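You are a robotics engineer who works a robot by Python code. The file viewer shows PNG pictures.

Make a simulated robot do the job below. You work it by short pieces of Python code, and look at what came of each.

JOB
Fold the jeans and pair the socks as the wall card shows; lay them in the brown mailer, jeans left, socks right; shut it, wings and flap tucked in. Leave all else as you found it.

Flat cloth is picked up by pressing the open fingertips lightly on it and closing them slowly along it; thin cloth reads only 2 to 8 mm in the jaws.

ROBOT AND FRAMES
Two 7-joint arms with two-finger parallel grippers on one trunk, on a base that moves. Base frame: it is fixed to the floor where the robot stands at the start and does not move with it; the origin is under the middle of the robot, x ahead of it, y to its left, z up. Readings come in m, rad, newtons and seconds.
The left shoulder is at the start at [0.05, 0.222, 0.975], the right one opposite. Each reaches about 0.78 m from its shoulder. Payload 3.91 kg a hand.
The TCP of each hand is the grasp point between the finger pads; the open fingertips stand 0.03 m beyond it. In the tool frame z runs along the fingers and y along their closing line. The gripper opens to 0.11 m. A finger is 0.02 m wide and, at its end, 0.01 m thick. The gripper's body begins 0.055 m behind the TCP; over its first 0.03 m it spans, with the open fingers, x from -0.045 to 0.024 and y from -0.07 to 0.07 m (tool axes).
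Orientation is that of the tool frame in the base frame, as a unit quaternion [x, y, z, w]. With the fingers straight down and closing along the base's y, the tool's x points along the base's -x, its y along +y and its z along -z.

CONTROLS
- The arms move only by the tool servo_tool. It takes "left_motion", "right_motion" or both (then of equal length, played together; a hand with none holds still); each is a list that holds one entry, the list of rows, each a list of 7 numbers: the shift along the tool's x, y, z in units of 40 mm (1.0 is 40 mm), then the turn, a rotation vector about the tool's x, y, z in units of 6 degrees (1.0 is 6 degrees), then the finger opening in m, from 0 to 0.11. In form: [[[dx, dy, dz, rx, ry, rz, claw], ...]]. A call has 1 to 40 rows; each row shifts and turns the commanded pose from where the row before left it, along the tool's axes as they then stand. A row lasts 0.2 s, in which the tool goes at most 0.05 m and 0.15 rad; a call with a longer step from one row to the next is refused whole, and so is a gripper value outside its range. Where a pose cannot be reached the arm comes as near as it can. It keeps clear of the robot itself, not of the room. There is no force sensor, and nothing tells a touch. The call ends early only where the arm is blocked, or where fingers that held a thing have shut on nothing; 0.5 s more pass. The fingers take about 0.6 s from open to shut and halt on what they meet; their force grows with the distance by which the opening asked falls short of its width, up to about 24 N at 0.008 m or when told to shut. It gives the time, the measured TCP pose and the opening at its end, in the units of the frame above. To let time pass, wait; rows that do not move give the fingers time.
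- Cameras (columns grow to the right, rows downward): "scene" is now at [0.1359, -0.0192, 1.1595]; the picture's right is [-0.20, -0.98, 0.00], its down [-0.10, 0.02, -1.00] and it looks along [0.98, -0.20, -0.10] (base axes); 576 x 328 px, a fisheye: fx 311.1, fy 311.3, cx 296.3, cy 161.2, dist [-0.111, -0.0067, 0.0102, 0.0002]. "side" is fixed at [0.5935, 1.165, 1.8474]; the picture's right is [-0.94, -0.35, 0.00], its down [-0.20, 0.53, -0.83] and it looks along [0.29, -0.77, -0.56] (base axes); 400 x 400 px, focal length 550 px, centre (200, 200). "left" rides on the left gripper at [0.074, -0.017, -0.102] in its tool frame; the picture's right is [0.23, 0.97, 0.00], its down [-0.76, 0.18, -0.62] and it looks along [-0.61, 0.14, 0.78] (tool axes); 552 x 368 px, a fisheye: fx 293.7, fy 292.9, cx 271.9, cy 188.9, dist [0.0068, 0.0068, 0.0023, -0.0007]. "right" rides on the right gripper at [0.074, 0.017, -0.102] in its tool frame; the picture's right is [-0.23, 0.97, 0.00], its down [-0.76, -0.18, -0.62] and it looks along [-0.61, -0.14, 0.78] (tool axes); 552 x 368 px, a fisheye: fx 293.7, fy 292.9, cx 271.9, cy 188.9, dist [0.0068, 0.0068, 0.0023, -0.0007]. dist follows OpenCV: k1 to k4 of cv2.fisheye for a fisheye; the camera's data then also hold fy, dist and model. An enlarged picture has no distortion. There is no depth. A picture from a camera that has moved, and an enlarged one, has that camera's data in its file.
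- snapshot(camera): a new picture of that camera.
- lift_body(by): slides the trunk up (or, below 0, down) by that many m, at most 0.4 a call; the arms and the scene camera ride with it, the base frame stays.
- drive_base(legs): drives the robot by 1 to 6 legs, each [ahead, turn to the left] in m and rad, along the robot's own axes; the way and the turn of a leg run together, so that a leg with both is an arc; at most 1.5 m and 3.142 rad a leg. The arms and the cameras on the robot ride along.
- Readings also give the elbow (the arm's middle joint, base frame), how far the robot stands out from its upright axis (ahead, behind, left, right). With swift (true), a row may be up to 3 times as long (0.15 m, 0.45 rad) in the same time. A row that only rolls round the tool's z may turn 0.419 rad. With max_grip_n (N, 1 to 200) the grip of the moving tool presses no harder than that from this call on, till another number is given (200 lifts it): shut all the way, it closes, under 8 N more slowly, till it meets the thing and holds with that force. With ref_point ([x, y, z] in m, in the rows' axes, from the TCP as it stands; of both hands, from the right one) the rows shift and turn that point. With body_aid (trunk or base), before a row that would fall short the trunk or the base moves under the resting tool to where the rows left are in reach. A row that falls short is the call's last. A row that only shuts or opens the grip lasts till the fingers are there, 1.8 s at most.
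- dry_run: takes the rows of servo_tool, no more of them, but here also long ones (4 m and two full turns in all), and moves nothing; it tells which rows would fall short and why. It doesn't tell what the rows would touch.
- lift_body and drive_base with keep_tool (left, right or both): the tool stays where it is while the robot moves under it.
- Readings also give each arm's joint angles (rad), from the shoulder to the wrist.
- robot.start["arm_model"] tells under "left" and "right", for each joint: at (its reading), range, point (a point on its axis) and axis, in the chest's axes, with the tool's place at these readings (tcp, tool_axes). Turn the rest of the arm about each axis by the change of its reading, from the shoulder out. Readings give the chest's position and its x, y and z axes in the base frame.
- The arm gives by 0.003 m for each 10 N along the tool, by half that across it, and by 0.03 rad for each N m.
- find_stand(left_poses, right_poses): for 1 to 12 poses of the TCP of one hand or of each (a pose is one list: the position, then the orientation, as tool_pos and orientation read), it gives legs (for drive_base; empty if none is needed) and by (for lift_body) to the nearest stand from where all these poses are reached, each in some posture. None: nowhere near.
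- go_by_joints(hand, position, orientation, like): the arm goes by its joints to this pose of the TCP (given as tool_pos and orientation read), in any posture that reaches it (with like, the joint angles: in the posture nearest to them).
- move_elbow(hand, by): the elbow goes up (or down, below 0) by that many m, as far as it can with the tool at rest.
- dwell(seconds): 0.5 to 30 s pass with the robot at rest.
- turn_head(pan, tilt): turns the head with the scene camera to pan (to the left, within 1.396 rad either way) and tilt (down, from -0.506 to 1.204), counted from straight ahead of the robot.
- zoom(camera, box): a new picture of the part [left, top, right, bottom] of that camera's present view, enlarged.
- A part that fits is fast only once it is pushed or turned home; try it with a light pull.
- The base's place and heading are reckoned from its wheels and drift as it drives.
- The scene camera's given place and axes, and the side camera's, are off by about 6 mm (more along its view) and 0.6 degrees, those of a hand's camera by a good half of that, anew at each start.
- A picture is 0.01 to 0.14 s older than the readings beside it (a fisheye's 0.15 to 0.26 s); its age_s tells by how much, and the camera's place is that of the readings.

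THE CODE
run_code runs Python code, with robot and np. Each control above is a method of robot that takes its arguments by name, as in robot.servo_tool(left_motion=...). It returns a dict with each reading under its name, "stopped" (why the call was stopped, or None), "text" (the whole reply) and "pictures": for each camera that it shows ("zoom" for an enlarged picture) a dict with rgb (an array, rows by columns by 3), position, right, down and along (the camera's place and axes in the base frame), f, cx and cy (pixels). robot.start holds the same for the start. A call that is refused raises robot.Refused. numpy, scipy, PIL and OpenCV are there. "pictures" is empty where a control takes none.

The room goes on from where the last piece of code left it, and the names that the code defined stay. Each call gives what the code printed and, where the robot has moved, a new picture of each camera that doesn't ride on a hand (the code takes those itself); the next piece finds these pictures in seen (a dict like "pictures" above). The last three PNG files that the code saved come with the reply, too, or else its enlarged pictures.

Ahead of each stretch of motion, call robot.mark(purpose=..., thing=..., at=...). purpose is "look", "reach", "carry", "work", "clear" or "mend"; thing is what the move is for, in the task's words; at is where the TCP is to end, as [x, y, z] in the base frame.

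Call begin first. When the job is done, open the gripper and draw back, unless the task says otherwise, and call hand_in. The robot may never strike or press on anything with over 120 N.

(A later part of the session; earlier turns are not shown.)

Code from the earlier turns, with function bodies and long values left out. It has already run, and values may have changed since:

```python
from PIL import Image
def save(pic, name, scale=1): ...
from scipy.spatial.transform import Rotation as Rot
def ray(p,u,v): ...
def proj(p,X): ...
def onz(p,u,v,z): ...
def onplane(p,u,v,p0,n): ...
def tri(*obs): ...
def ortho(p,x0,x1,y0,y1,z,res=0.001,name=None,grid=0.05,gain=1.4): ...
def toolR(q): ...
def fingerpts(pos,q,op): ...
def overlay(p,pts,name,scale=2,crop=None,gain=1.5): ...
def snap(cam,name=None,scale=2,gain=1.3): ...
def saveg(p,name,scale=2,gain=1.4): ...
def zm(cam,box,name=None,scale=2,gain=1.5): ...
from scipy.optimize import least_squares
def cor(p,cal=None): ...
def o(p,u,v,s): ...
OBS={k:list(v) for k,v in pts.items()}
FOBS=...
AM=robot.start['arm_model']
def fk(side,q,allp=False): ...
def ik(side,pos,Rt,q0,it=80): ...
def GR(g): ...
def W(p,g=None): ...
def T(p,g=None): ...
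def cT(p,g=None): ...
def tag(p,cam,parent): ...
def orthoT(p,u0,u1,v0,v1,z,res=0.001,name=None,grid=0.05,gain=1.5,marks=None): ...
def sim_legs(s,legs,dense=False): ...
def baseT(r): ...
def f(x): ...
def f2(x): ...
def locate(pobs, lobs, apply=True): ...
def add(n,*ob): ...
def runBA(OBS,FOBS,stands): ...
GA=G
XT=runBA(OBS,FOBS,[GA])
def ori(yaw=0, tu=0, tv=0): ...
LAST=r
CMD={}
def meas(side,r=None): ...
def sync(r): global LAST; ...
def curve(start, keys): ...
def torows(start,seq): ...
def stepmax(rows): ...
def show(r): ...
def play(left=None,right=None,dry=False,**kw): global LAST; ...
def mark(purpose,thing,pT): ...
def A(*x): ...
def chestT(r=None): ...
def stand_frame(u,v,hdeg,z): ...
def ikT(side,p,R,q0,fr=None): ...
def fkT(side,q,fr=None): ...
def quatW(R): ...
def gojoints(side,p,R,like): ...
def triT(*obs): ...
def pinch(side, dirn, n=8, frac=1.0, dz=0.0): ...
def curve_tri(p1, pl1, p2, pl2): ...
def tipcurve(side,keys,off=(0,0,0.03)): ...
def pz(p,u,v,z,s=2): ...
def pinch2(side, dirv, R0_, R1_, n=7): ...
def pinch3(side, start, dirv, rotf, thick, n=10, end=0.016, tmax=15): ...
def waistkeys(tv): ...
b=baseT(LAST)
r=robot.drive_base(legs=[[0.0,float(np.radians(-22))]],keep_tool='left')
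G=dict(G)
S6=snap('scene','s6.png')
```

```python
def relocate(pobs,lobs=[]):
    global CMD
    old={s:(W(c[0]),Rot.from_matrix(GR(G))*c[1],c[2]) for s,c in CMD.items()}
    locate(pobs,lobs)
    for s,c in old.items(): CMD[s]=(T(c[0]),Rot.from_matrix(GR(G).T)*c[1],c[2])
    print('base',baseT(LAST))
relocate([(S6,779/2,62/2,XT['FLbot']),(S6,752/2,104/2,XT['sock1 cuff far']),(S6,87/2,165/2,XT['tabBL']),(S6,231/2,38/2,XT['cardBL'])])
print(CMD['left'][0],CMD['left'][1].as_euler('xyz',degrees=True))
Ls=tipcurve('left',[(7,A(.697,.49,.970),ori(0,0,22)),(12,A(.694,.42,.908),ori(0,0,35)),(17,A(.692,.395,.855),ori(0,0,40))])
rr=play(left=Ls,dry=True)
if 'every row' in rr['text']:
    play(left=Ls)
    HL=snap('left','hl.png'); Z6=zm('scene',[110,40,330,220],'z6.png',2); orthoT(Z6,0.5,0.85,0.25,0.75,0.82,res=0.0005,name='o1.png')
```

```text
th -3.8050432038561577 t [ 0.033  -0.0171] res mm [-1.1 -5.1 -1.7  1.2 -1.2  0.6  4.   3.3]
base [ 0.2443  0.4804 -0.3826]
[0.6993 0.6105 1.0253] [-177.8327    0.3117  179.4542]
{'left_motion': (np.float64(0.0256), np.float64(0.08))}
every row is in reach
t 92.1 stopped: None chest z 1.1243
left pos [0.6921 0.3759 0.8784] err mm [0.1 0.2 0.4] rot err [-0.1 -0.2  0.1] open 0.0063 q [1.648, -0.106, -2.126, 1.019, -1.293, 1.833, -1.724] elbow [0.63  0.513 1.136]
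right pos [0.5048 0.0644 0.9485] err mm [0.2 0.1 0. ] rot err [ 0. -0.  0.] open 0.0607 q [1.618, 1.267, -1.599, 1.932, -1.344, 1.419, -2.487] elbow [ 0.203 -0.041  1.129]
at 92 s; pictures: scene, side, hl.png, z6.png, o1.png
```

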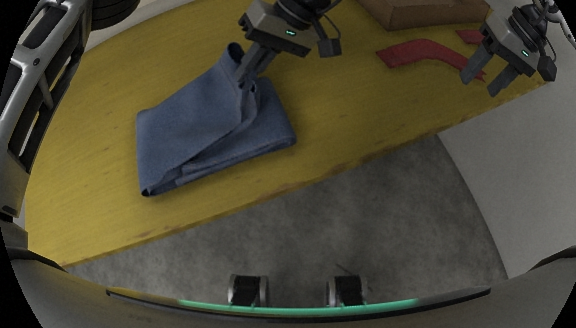

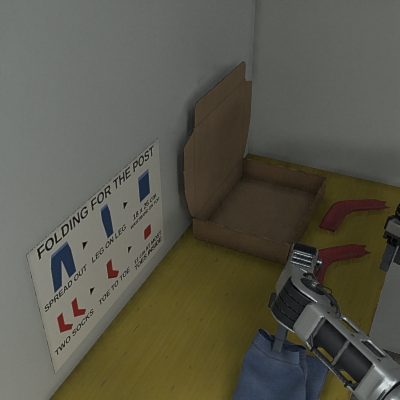

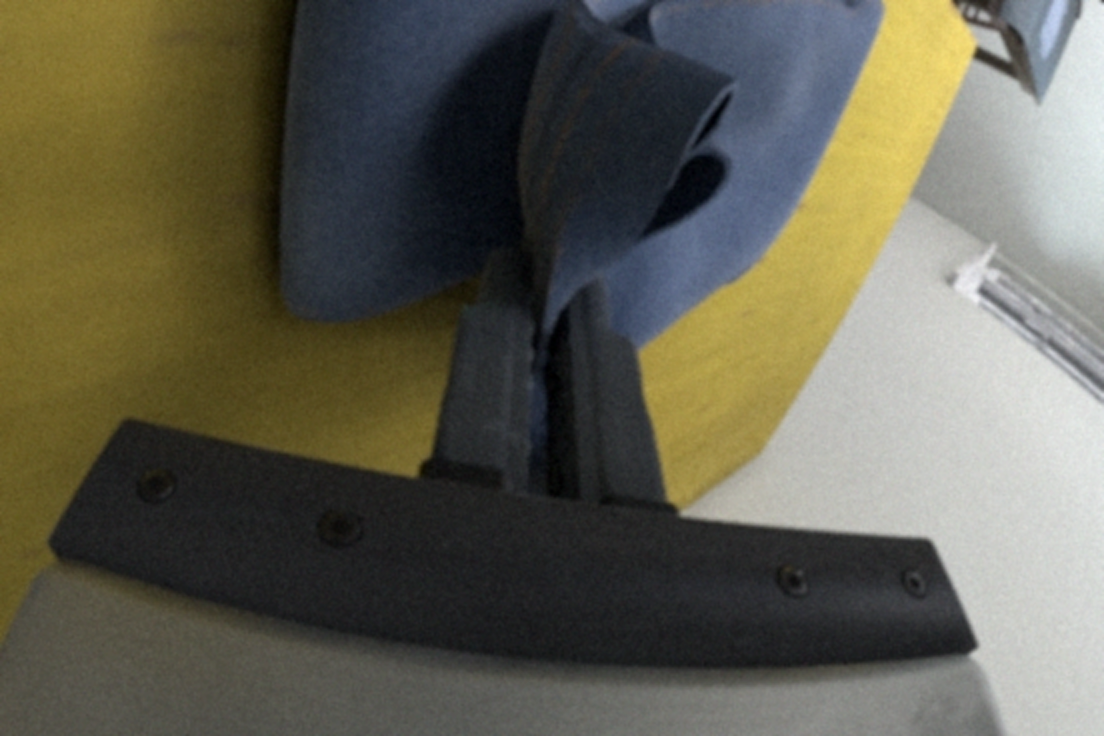

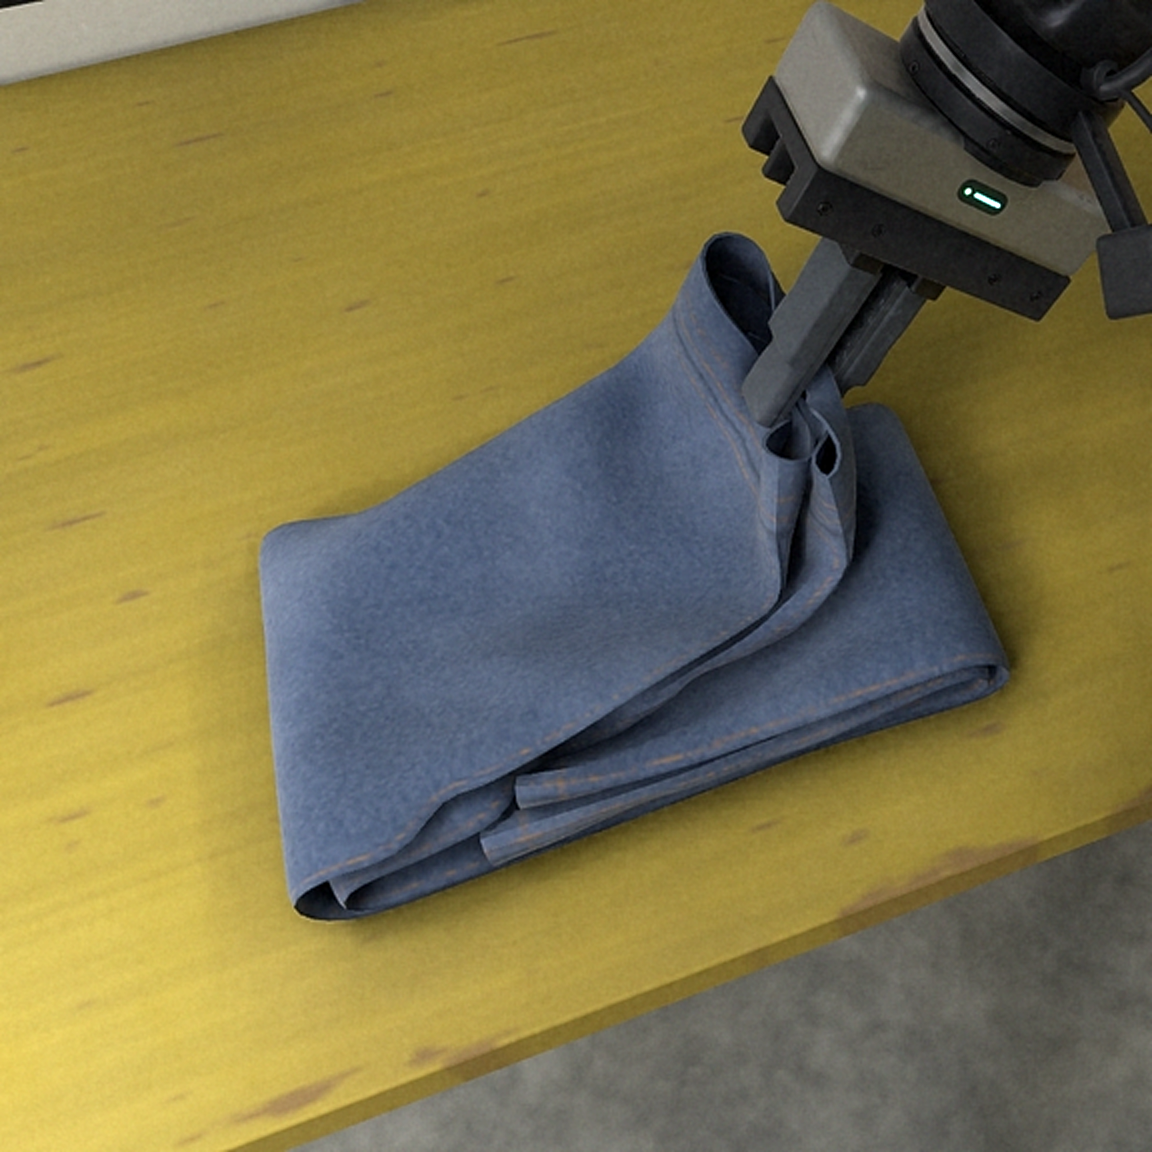

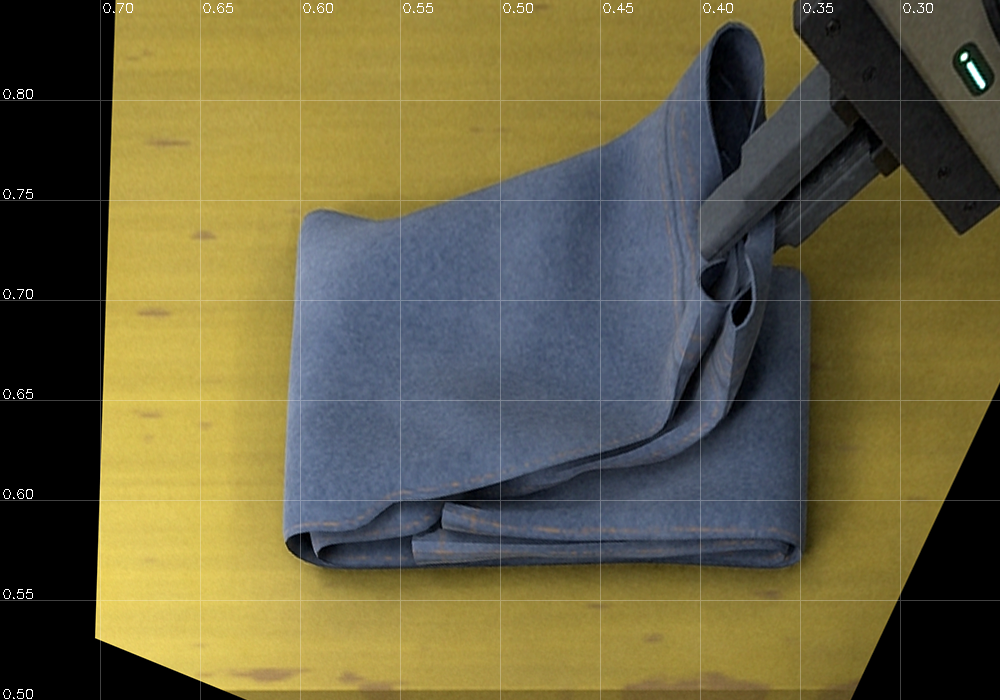

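```python
Ls=tipcurve('left',[(4,A(.690,.388,.844),ori(0,0,47),0.0),(5,None,None,.016),(7,A(.690,.388,.846),None,.020),(13,A(.690,.335,.842),ori(0,0,44),.020),(19,A(.69,.30,.89),ori(0,0,20),.05)])
rr=play(left=Ls,dry=True)
if 'every row' in rr['text']:
    mark('clear','jeans, waistband',Ls[-1][0])
    play(left=Ls)
    HL=snap('left','hl.png'); Z6=zm('scene',[110,40,330,220],'z6.png',2); orthoT(Z6,0.5,0.85,0.25,0.75,0.82,res=0.0005,name='o1.png')
```

```text
{'left_motion': (np.float64(0.0141), np.float64(0.099))}
left hand would fall short: row 12, 13 (row 12: joint 2, 6 at its end (1 is at the shoulder); short by 0.005 m and 0.0 rad; another posture of the arm reaches the last pose; with body_aid the robot looks for a place from which the rows are in reach)
at 92 s; pictures: scene, side
```

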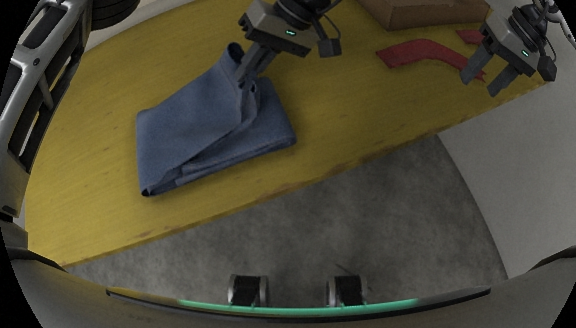

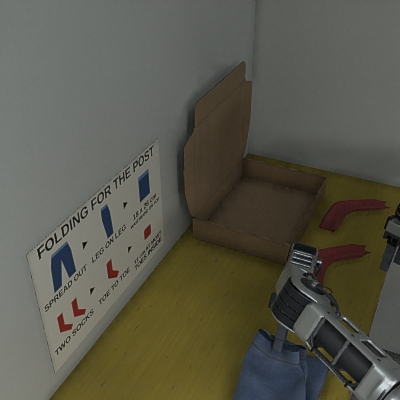

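```python
Ls=tipcurve('left',[(4,A(.690,.388,.844),ori(0,0,46),0.0),(5,None,None,.016),(7,A(.690,.388,.846),ori(0,0,46),.020),(13,A(.690,.338,.842),ori(0,0,34),.020),(19,A(.69,.31,.90),ori(0,0,10),.05)])
rr=play(left=Ls,dry=True)
if 'every row' in rr['text']:
    mark('clear','jeans, waistband',Ls[-1][0])
    play(left=Ls)
    HL=snap('left','hl.png'); Z6=zm('scene',[110,40,330,220],'z6.png',2); orthoT(Z6,0.5,0.85,0.25,0.75,0.82,res=0.0005,name='o1.png')
```

```text
{'left_motion': (np.float64(0.0154), np.float64(0.094))}
every row is in reach
t 101.2 stopped: None chest z 1.1247
left pos [0.6901 0.3044 0.9304] err mm [ 0.1 -0.4  0.9] rot err [-0.1 -0.1  0.1] open 0.05 q [1.787, 0.03, -1.941, 1.199, -1.248, 1.496, -1.665] elbow [0.643 0.549 1.182]
right pos [0.5047 0.0643 0.9485] err mm [0.1 0.  0. ] rot err [ 0. -0.  0.] open 0.0607 q [1.613, 1.269, -1.595, 1.932, -1.344, 1.419, -2.487] elbow [ 0.203 -0.041  1.129]
at 101 s; pictures: scene, side, hl.png, z6.png, o1.png
```

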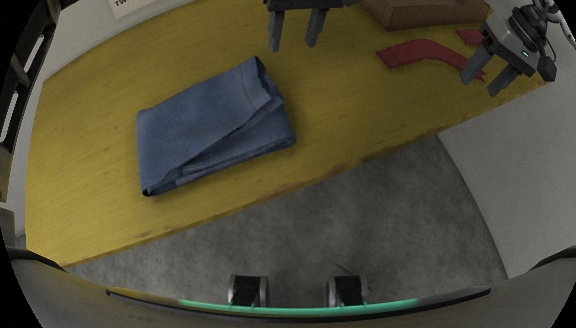

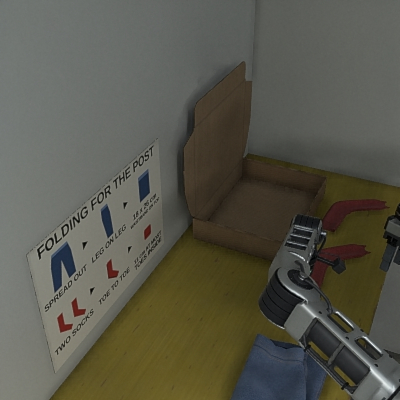

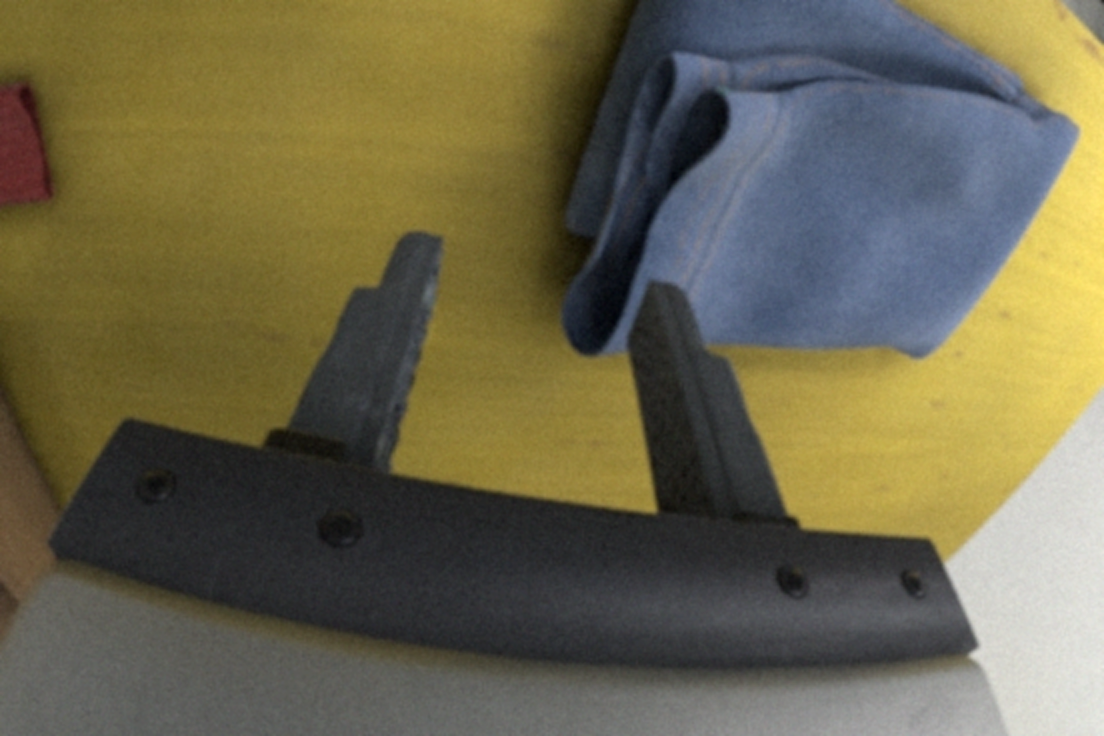

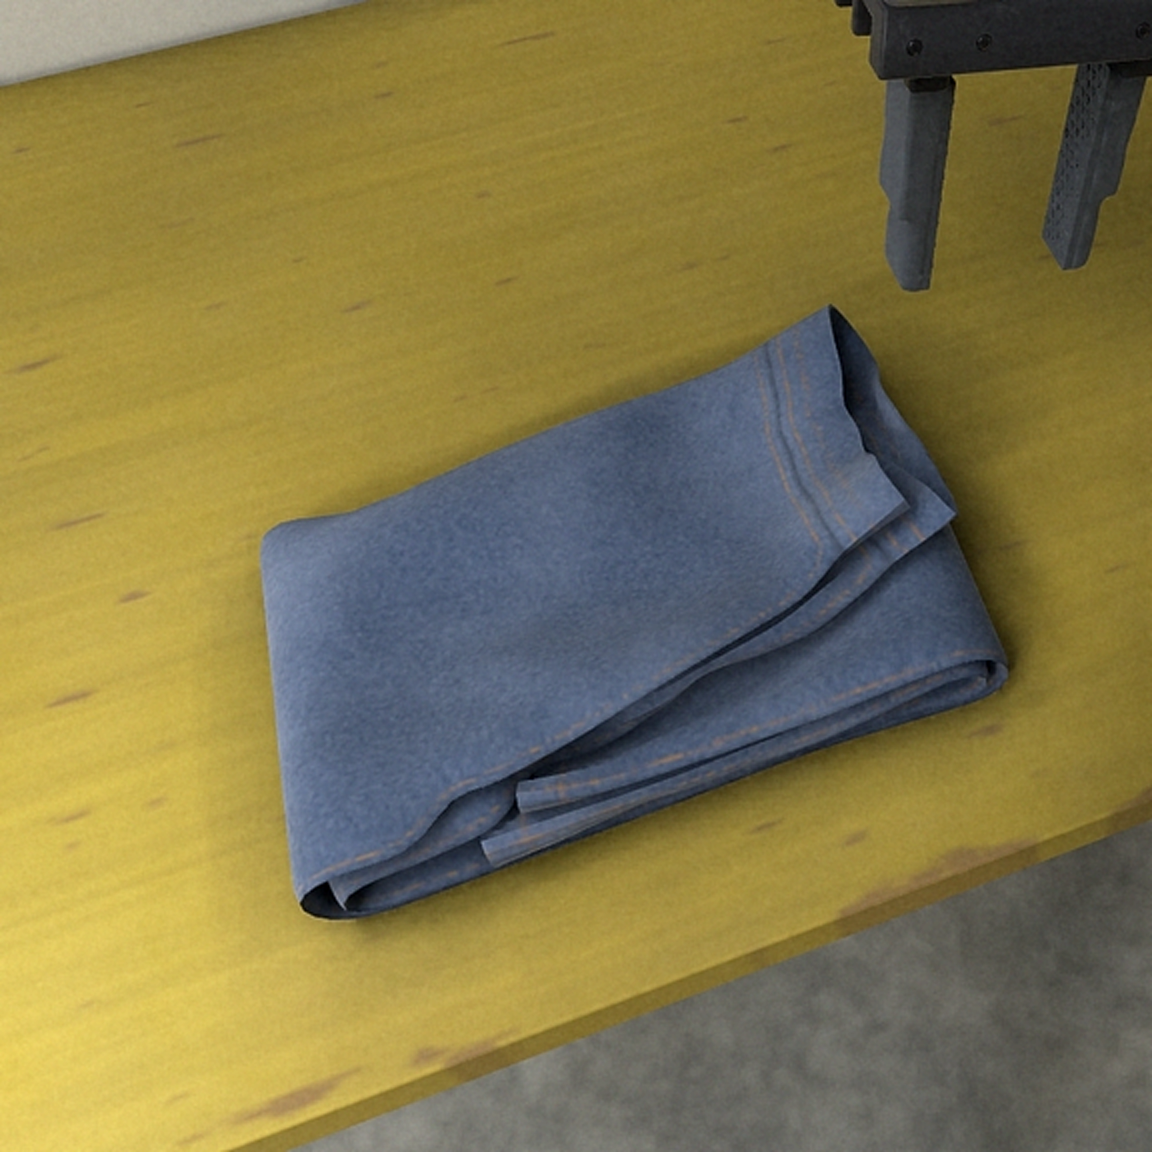

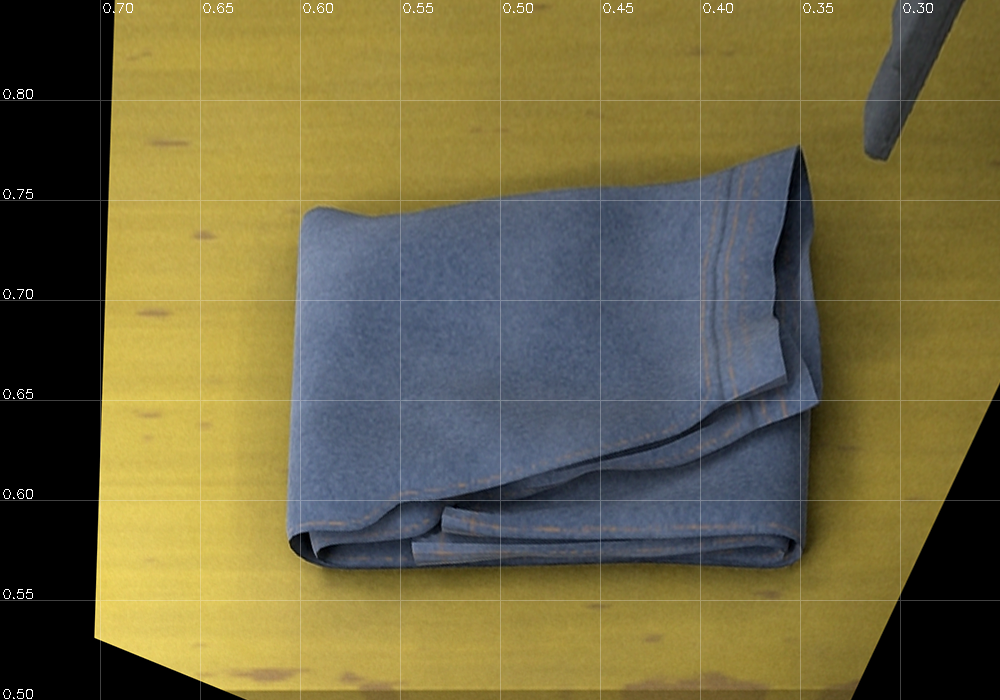

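```python
print('waistband corner',triT(o(Z6,906,503,2),o(HL,722,88,2)), triT(o(Z6,953,515,2),o(HL,672,52,2)))
def swivel(side,q,dz,fr=None):
    # my model of move_elbow
    q=np.array(q,float); p0,R0_,P=fkT(side,q,fr); z1=P[3][2]+dz; lo,hi=np.array(AM[side]['range']).T
    for _ in range(200):
        p,R,P,Ax=fk(side,q,True); J=np.vstack([np.cross(Ax,p-P).T,Ax.T]); n=np.linalg.svd(J)[2][-1]
        e=fkT(side,q,fr)[2][3][2]; e2=fkT(side,q+n*0.01,fr)[2][3][2]
        if abs(z1-e)<0.003: break
        qn=q+n*0.02*np.sign((e2-e)*(z1-e))
        if (qn<lo+.04).any() or (qn>hi-.04).any(): break
        q,_e=ikT(side,p0,R0_,qn,fr)
    return q
def simseq(side,seq,q=None,fr=None,verbose=True):
    q=np.array(LAST[side+'_joint angles']) if q is None else np.array(q); E=[];EL=[];Q=[]
    for p,R,_ in seq:
        q,e=ikT(side,p,R,q,fr); E.append(e); EL.append(fkT(side,q,fr)[2][3]); Q.append(q)
    EL=np.array(EL);Q=np.array(Q)
    if verbose: print(side,'max err %.4f'%max(E),'elbow vmin %.3f'%EL[:,1].min(),'elbow z %.2f..%.2f'%(EL[:,2].min(),EL[:,2].max()),'end elbow',EL[-1].round(3),'\n   qmin',Q.min(0).round(2),'qmax',Q.max(0).round(2))
    return q
def lean(yaw,t,t2=0):
    # tool y turned to azimuth 90+yaw; fingers lean by t toward tool +y side, by t2 toward tool -x side
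    return Rot.from_euler('z',yaw,degrees=True)*ori(0,t2,t)
qR=swivel('right',LAST['right_joint angles'],0.15); qL=np.array(LAST['left_joint angles']); print(qR)
for stand in [(0.34,0.07,-12,1.165),(0.33,0.09,-15,1.165)]:
    fr=stand_frame(*stand); print(stand)
    sR=fkT('right',qR,fr); sL=fkT('left',qL,fr); print(' hands',sR[0],sL[0],'elbow',sR[2][3])
    Rs=curve((sR[0],sR[1],.05),[(10,A(.575,-.375,.835),lean(-65,8)),(14,A(.585,-.365,.89)),(22,A(.595,-.12,.84),lean(-48,10)),(28,A(.65,-.06,.92),lean(-40,0)),(34,A(.70,.01,.85),lean(-35,-35)),(44,A(.70,-.15,.95),lean(0,0))])
    Ls=curve((sL[0],sL[1],.05),[(10,A(.72,-.175,.835),lean(-5,-8)),(14,A(.72,-.175,.89)),(22,A(.695,.105,.84),lean(3,-10)),(28,A(.69,.03,.92),lean(-10,0)),(34,A(.66,-.06,.86),lean(-25,35))])
    simseq('right',Rs,qR,fr); simseq('left',Ls,qL,fr)
```

```text
waistband corner (array([0.636 , 0.3642, 0.853 ]), [0.0001, 0.0001]) (array([0.6304, 0.3481, 0.8445]), [0.0001, 0.0001])
[ 2.3634  1.1139 -2.5241  1.9322 -1.0979  1.1197 -2.6006]
(0.34, 0.07, -12, 1.165)
 hands [ 0.6681 -0.2955  0.989 ] [ 0.8088 -0.0258  0.9705] elbow [ 0.397  -0.4372  1.2544]
right max err 0.0002 elbow vmin -0.456 elbow z 1.15..1.25 end elbow [ 0.54  -0.369  1.238] 
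   qmin [ 1.56 -0.29 -2.54  1.12 -2.15  0.89 -2.57] qmax [ 2.37  1.6  -2.06  2.36 -1.12  1.63 -0.72]
left max err 0.0002 elbow vmin 0.099 elbow z 1.13..1.24 end elbow [0.672 0.099 1.132] 
   qmin [ 1.46 -0.37 -2.26  1.   -1.85  0.82 -1.73] qmax [ 1.87  0.6  -1.91  2.11 -1.25  1.76 -1.3 ]
(0.33, 0.09, -15, 1.165)
 hands [ 0.6385 -0.2921  0.989 ] [ 0.7931 -0.0302  0.9705] elbow [ 0.3603 -0.4194  1.2544]
right max err 0.0002 elbow vmin -0.436 elbow z 1.15..1.25 end elbow [ 0.517 -0.349  1.24 ] 
   qmin [ 1.56 -0.32 -2.54  1.06 -2.06  0.84 -2.58] qmax [ 2.36  1.44 -2.08  2.27 -1.11  1.63 -0.86]
left max err 0.0002 elbow vmin 0.102 elbow z 1.12..1.24 end elbow [0.663 0.102 1.13 ] 
   qmin [ 1.44 -0.37 -2.26  0.91 -1.84  0.82 -1.77] qmax [ 1.86  0.6  -1.91  2.09 -1.25  1.76 -1.28]
at 101 s; pictures: none, as the robot has not moved
```

```python
b0=baseT(LAST); tgtB=np.array([0.29,0.12,np.radians(-30)])
def mk(x): return [[0.03,x[0]],[x[1],0],[0.08,tgtB[2]-b0[2]-x[0]]]
s=least_squares(lambda x: sim_legs(b0,mk(x))[:2]-tgtB[:2],[-1.1,0.25]); legs=mk(s.x); print(legs,s.fun)
tr=sim_legs(b0,legs,True)
def ride(pT,b0,tr):
    d=np.array(pT[:2])-b0[:2]; a=tr[:,2]-b0[2]
    return np.c_[tr[:,0]+d[0]*np.cos(a)-d[1]*np.sin(a),tr[:,1]+d[0]*np.sin(a)+d[1]*np.cos(a)]
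for sd in ('left','right'):
    P=fkT(sd,LAST[sd+'_joint angles'])[2]
    for nm,p in (('tcp',CMD[sd][0]),('wrist',P[5]),('elbow',P[3])):
        w=ride(p,b0,tr); print(sd,nm,'vmin %.3f umax %.3f'%(w[:,1].min(),w[:,0].max()))
mark('reach','socks',A(.705,-.12,.93))
r=robot.drive_base(legs=[[float(a),float(b)] for a,b in legs]); G=dict(G); sync(r); print(r['stopped'],baseT(r))
r=robot.turn_head(pan=0.3,tilt=0.7); sync(r)
S7=snap('scene','s7.png'); orthoT(S7,0.45,1.15,-0.55,0.75,0.80,res=0.001,name='o1.png');
```

```text
[[0.03, np.float64(-1.2141801692006924)], [np.float64(0.27043643010464996), 0], [0.08, np.float64(1.0731708615144697)]] [-0.  0.]
left tcp vmin -0.300 umax 0.707
left wrist vmin -0.317 umax 0.702
left elbow vmin -0.163 umax 0.695
right tcp vmin -0.354 umax 0.493
right wrist vmin -0.388 umax 0.472
right elbow vmin -0.391 umax 0.188
None [ 0.3093  0.1155 -0.5066]
at 110 s; pictures: scene, side, s7.png, o1.png
```

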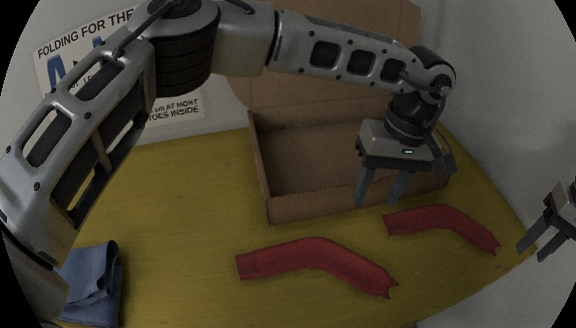

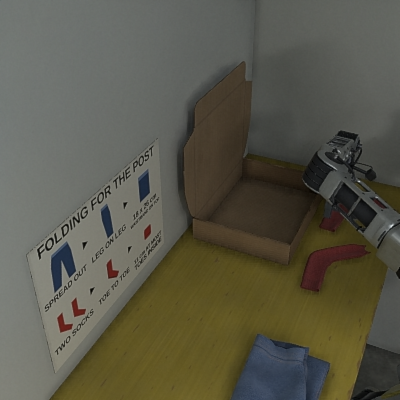

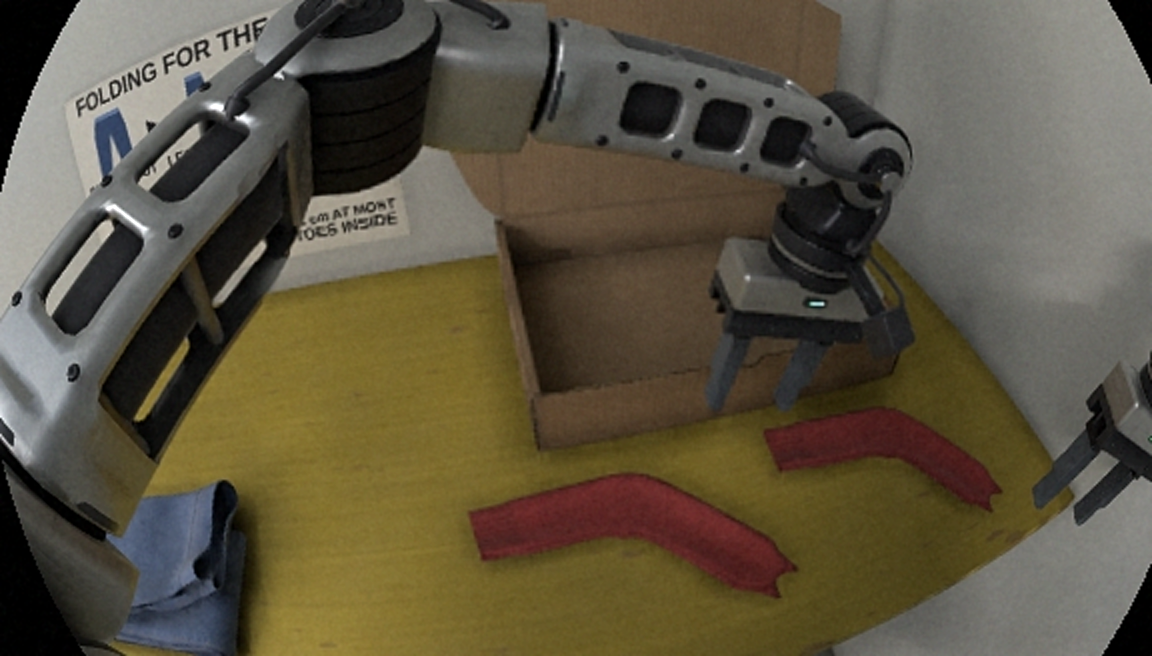

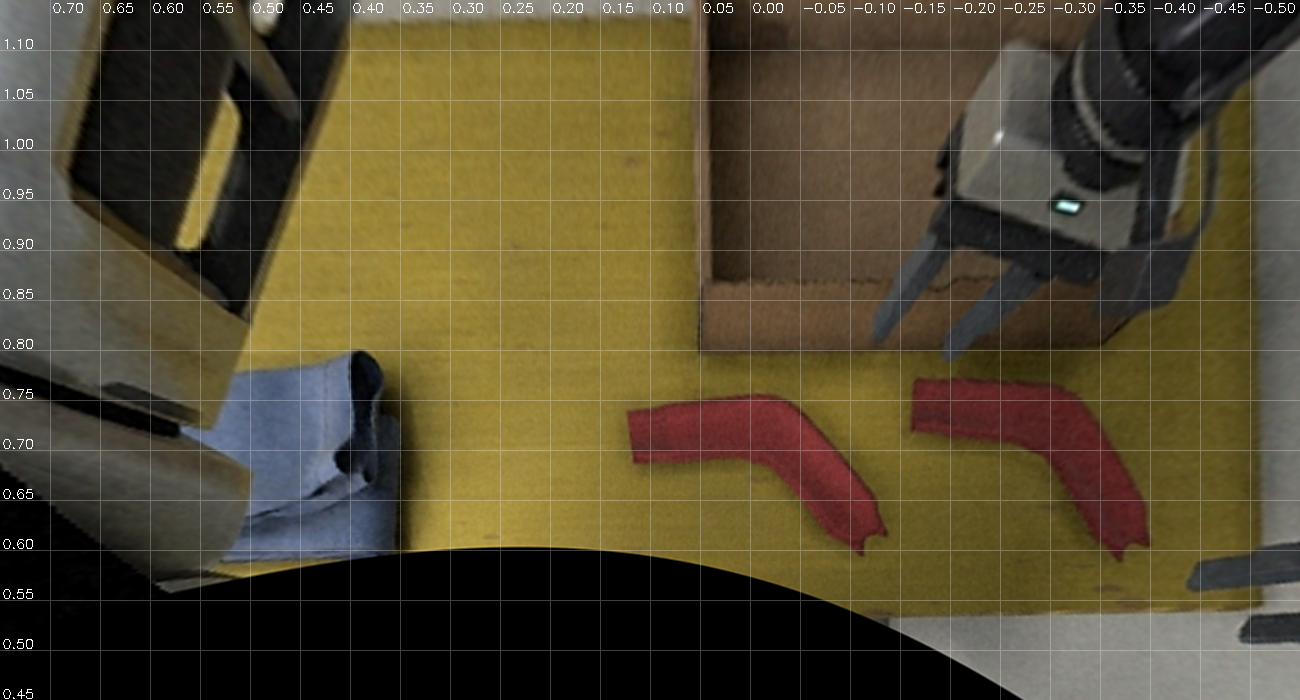

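```python
Z7=zm('scene',[225,160,415,320],'z7.png',2)
Z8=zm('scene',[370,160,530,280],'z8.png',2)
HL=snap('left','hl.png'); HR=snap('right')
```

```text
at 110 s; pictures: z7.png, z8.png, hl.png
```

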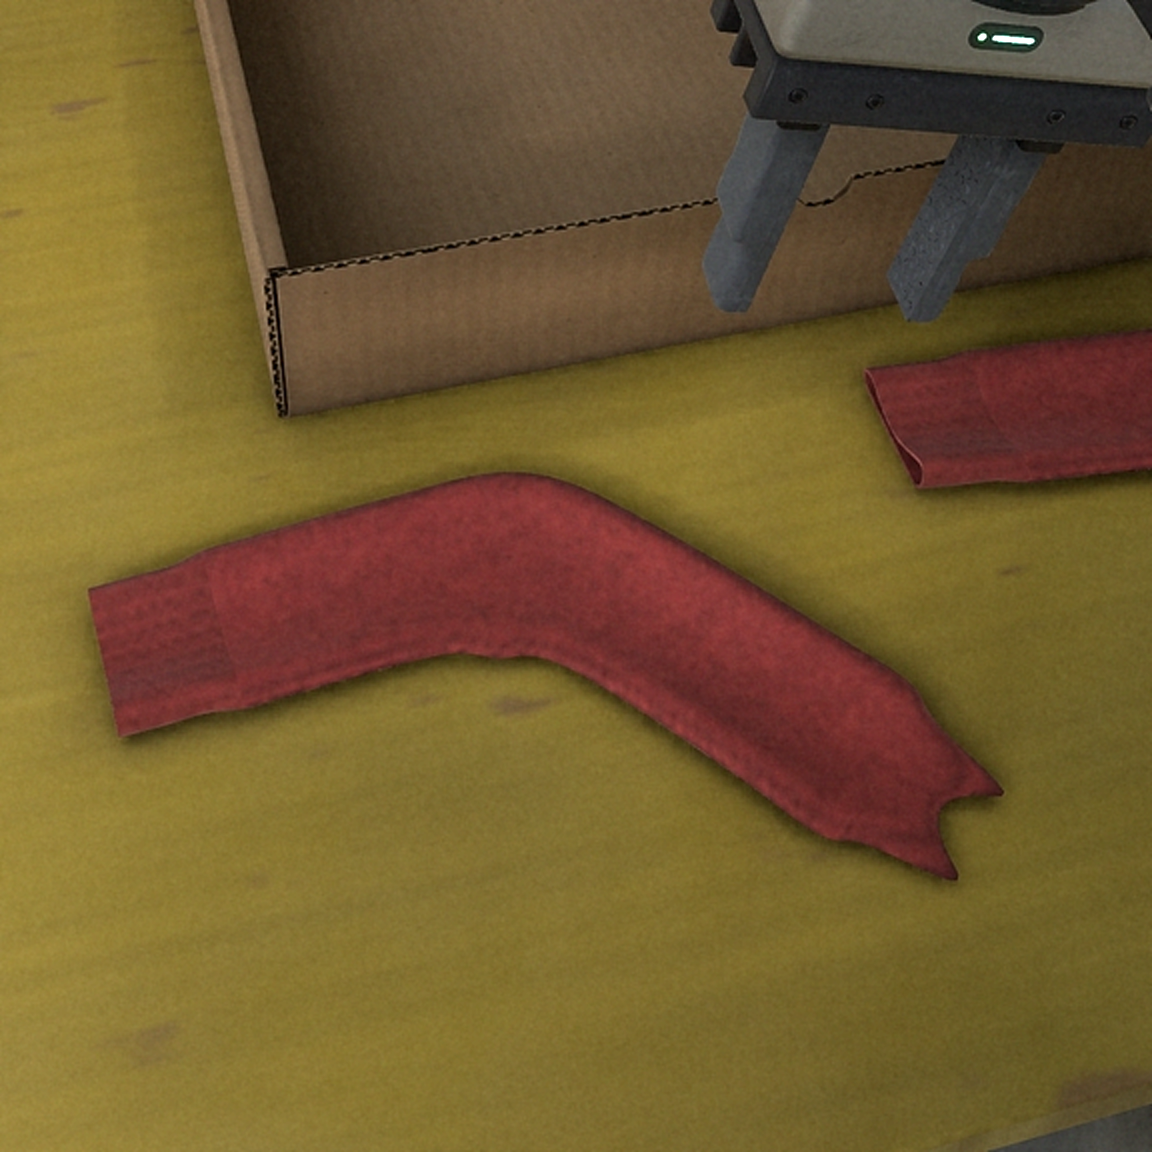

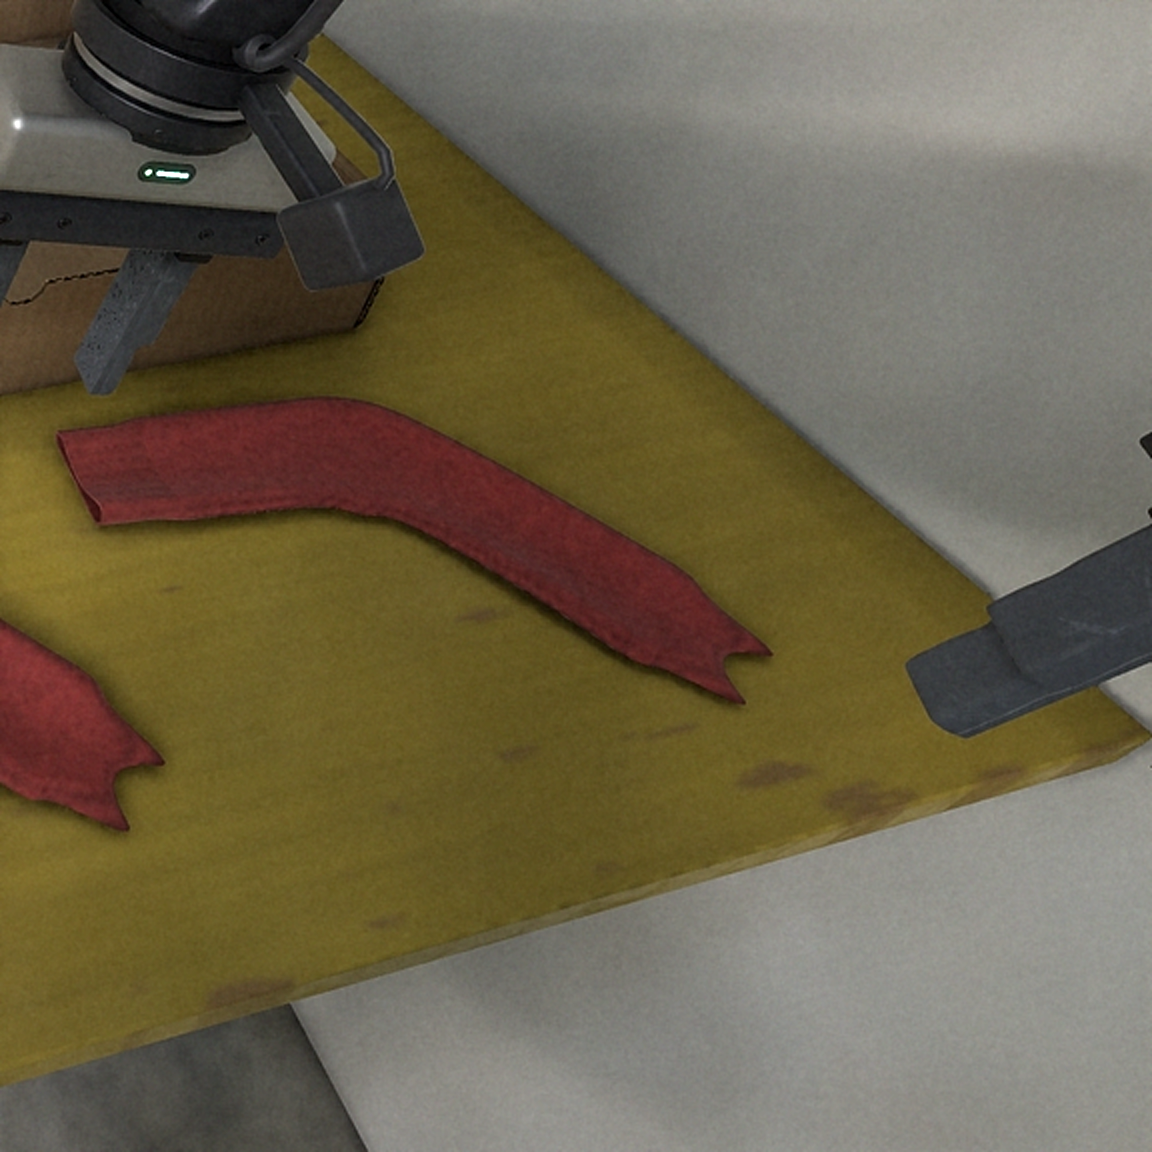

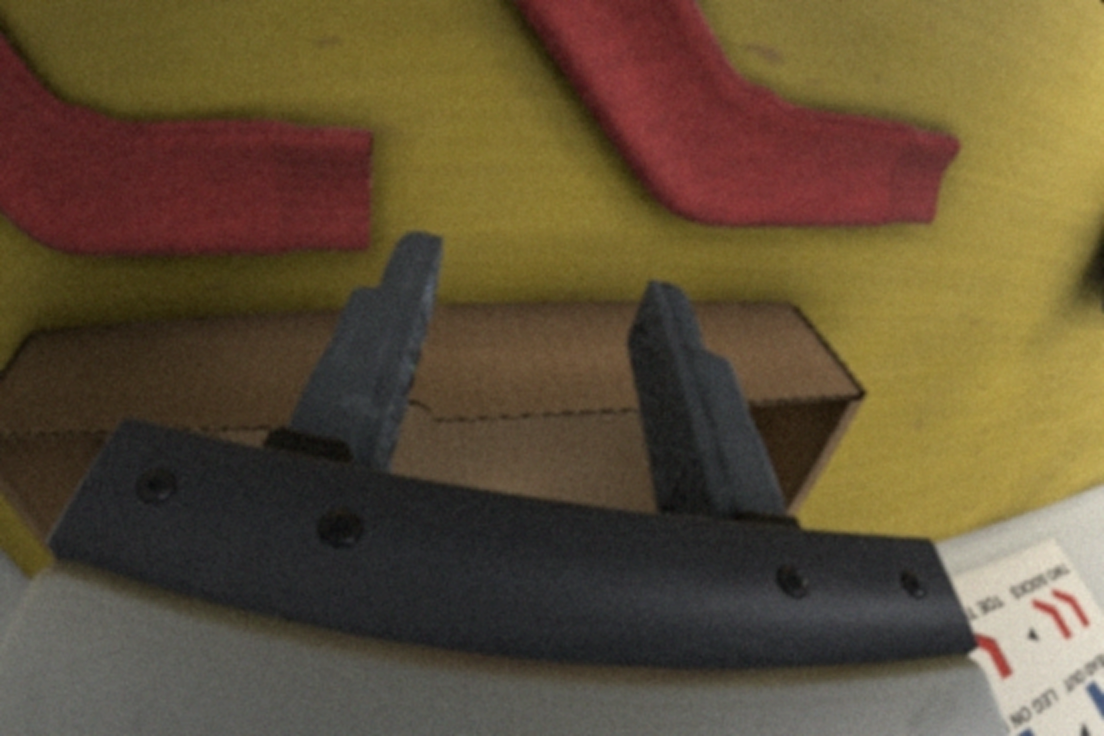

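```python
GB=G
add('FLtop',o(Z7,265,270,2),o(HL,864,394,2)); add('FLbot',o(Z7,277,416,2),o(HL,795,306,2))
add('sock1 toe a',o(Z7,1003,793,2),o(Z8,164,763,2)); add('sock1 toe b',o(Z7,957,880,2),o(Z8,128,830,2))
add('sock1 cuff far',o(Z7,89,590,2),o(HL,934,221,2)); add('sock2 cuff far',o(Z7,865,370,2),o(Z8,57,432,2),o(HL,370,247,2))
add('cardBR',o(S7,409,235,2)); add('BLtop',o(S7,496,221,2)); add('tabFR',o(Z8,1150,737,2)); add('cardBL',o(HL,1053,541,2))
old={s:(W(c[0]),Rot.from_matrix(GR(G))*c[1],c[2]) for s,c in CMD.items()}
XT=runBA(OBS,FOBS,[GA,GB])
for s,c in old.items(): CMD[s]=(T(c[0]),Rot.from_matrix(GR(G).T)*c[1],c[2])
for n in XT: print(n,XT[n])
print(baseT(LAST))
a=orthoT(Z7,0.52,0.80,-0.2,0.16,0.805,res=0.0005,grid=0.02); b=orthoT(Z8,0.52,0.80,-0.44,-0.1,0.805,res=0.0005,grid=0.02)
Image.fromarray(np.hstack([a,b])).save('o1.png')
print('s1',pz(Z7,89,590,.807),pz(Z7,119,737,.804),pz(Z7,1003,793,.802),pz(Z7,957,880,.802),pz(Z7,940,810,.804))
print('s2',pz(Z8,57,432,.807),pz(Z8,99,526,.804),pz(Z8,773,655,.802),pz(Z8,745,704,.802),pz(Z8,726,660,.804))
```

```text
rms 0.7332133987914653 max 4.935233427844977 finger [0.0095 0.0012 0.0297]
stand -4.817053248732165 [ 0.0234 -0.0113]
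stand -3.0422690749328454 [ 0.0488 -0.021 ]
scene [-0.0001 -0.0054  0.004 ] [ 0.3504 -0.1895  0.1839]
side [-0.0023 -0.0015 -0.0088] [-0.319  -0.3235  0.2295]
left [ 0.0005 -0.001   0.0036] [-0.1322 -0.1173 -0.0046]
right [0.0012 0.0025 0.0027] [-0.3673 -0.5876 -0.3031]
sock1 toe a [ 0.5952 -0.1413  0.8028]
sock1 toe b [ 0.5763 -0.1165  0.8009]
sock1 cuff far [0.719  0.1155 0.8067]
sock1 cuff near [0.6706 0.1093 0.8026]
hem near far [0.6918 0.1465 0.8082]
hem far far [0.9774 0.148  0.8144]
hem far near [0.8653 0.146  0.8058]
sock2 cuff far [ 0.7473 -0.1694  0.8066]
sock2 cuff near [ 0.6972 -0.1671  0.8029]
cardBR [1.1177 0.1575 0.8503]
cardBL [1.1174 0.6588 0.8503]
ar2 [1.1169 0.3192 1.0957]
ar1 [1.1161 0.4853 1.0958]
ar3 [1.1161 0.4853 0.9587]
ar4 [1.1173 0.3196 0.959 ]
FLtop [0.7799 0.0432 0.8754]
FLbot [0.7788 0.044  0.803 ]
BLtop [1.0795 0.0456 0.8754]
FRtop [ 0.7794 -0.3546  0.8749]
BRtopin [ 1.0756 -0.3437  0.8787]
BRbotin [ 1.0746 -0.3433  0.8062]
RwingTop [ 1.077  -0.4021  1.1413]
RflapCr [ 1.0773 -0.3381  1.1716]
LwingTop [1.0784 0.0956 1.141 ]
LflapCr [1.0783 0.0325 1.1716]
tabBR [ 1.1216 -0.5183  0.7966]
tabFR [ 0.522  -0.5183  0.797 ]
crotch [0.7767 0.6815 0.7991]
wseam [0.7739 0.8124 0.8044]
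tabBL [1.1075 0.9845 0.8008]
[ 0.2949  0.1144 -0.5199]
s1 [0.7196 0.1152 0.807 ] [0.6692 0.1097 0.804 ] [ 0.5954 -0.1419  0.802 ] [ 0.5757 -0.1169  0.802 ] [ 0.5941 -0.1207  0.804 ]
s2 [ 0.7481 -0.1696  0.807 ] [ 0.697 -0.166  0.804] [ 0.5809 -0.4024  0.802 ] [ 0.5662 -0.3737  0.802 ] [ 0.5825 -0.3802  0.804 ]
at 110 s; pictures: o1.png
```

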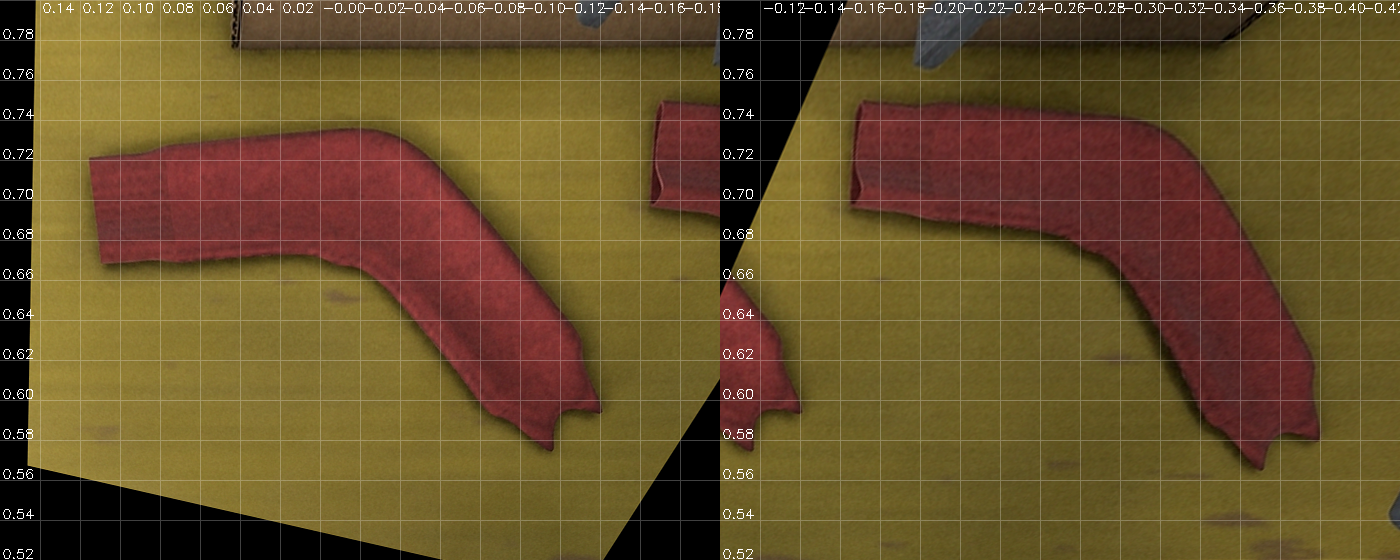

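```python
def az(a): return A(np.cos(np.radians(a)),np.sin(np.radians(a)),0)
Ls=tipcurve('left',[(8,A(.718,-.172,.85)),(13,A(.7216,-.178,.822),lean(-5,-4),.036)])
Rs=tipcurve('right',[(8,A(.572,-.365,.86)),(13,A(.5885,-.3765,.822),lean(-59.4,4),.046)])
simseq('left',Ls); simseq('right',Rs)
rr=play(Ls,Rs,dry=True)
if 'every row' in rr['text']:
    mark('reach','right sock, cuff and toe',Rs[-1][0])
    play(Ls,Rs); HL=snap('left','hl.png'); HR=snap('right','hr.png')
```

```text
left max err 0.0002 elbow vmin 0.102 elbow z 1.12..1.18 end elbow [0.694 0.112 1.125] 
   qmin [ 1.6  -0.06 -1.95  1.01 -1.34  1.19 -1.71] qmax [ 1.78  0.02 -1.94  1.19 -1.25  1.49 -1.67]
right max err 0.0002 elbow vmin -0.403 elbow z 1.10..1.13 end elbow [ 0.294 -0.395  1.104] 
   qmin [ 1.49  0.88 -1.72  1.51 -1.58  1.29 -2.48] qmax [ 1.61  1.26 -1.6   1.92 -1.35  1.42 -2.  ]
{'left_motion': (np.float64(0.0122), np.float64(0.029)), 'right_motion': (np.float64(0.0171), np.float64(0.063))}
every row is in reach
t 113.3 stopped: None chest z 1.1247
left pos [ 0.7215 -0.176   0.8516] err mm [-0.3 -0.1 -0.3] rot err [-0.  -0.2  0.2] open 0.0348 q [1.592, -0.014, -1.941, 1.042, -1.354, 1.194, -1.686] elbow [0.694 0.113 1.124]
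right pos [ 0.5864 -0.3776  0.8516] err mm [-0.3  0.  -0.3] rot err [-0.2 -0.1 -0.1] open 0.0466 q [1.464, 0.888, -1.689, 1.51, -1.6, 1.3, -1.997] elbow [ 0.293 -0.395  1.101]
at 113 s; pictures: scene, side, hl.png, hr.png
```

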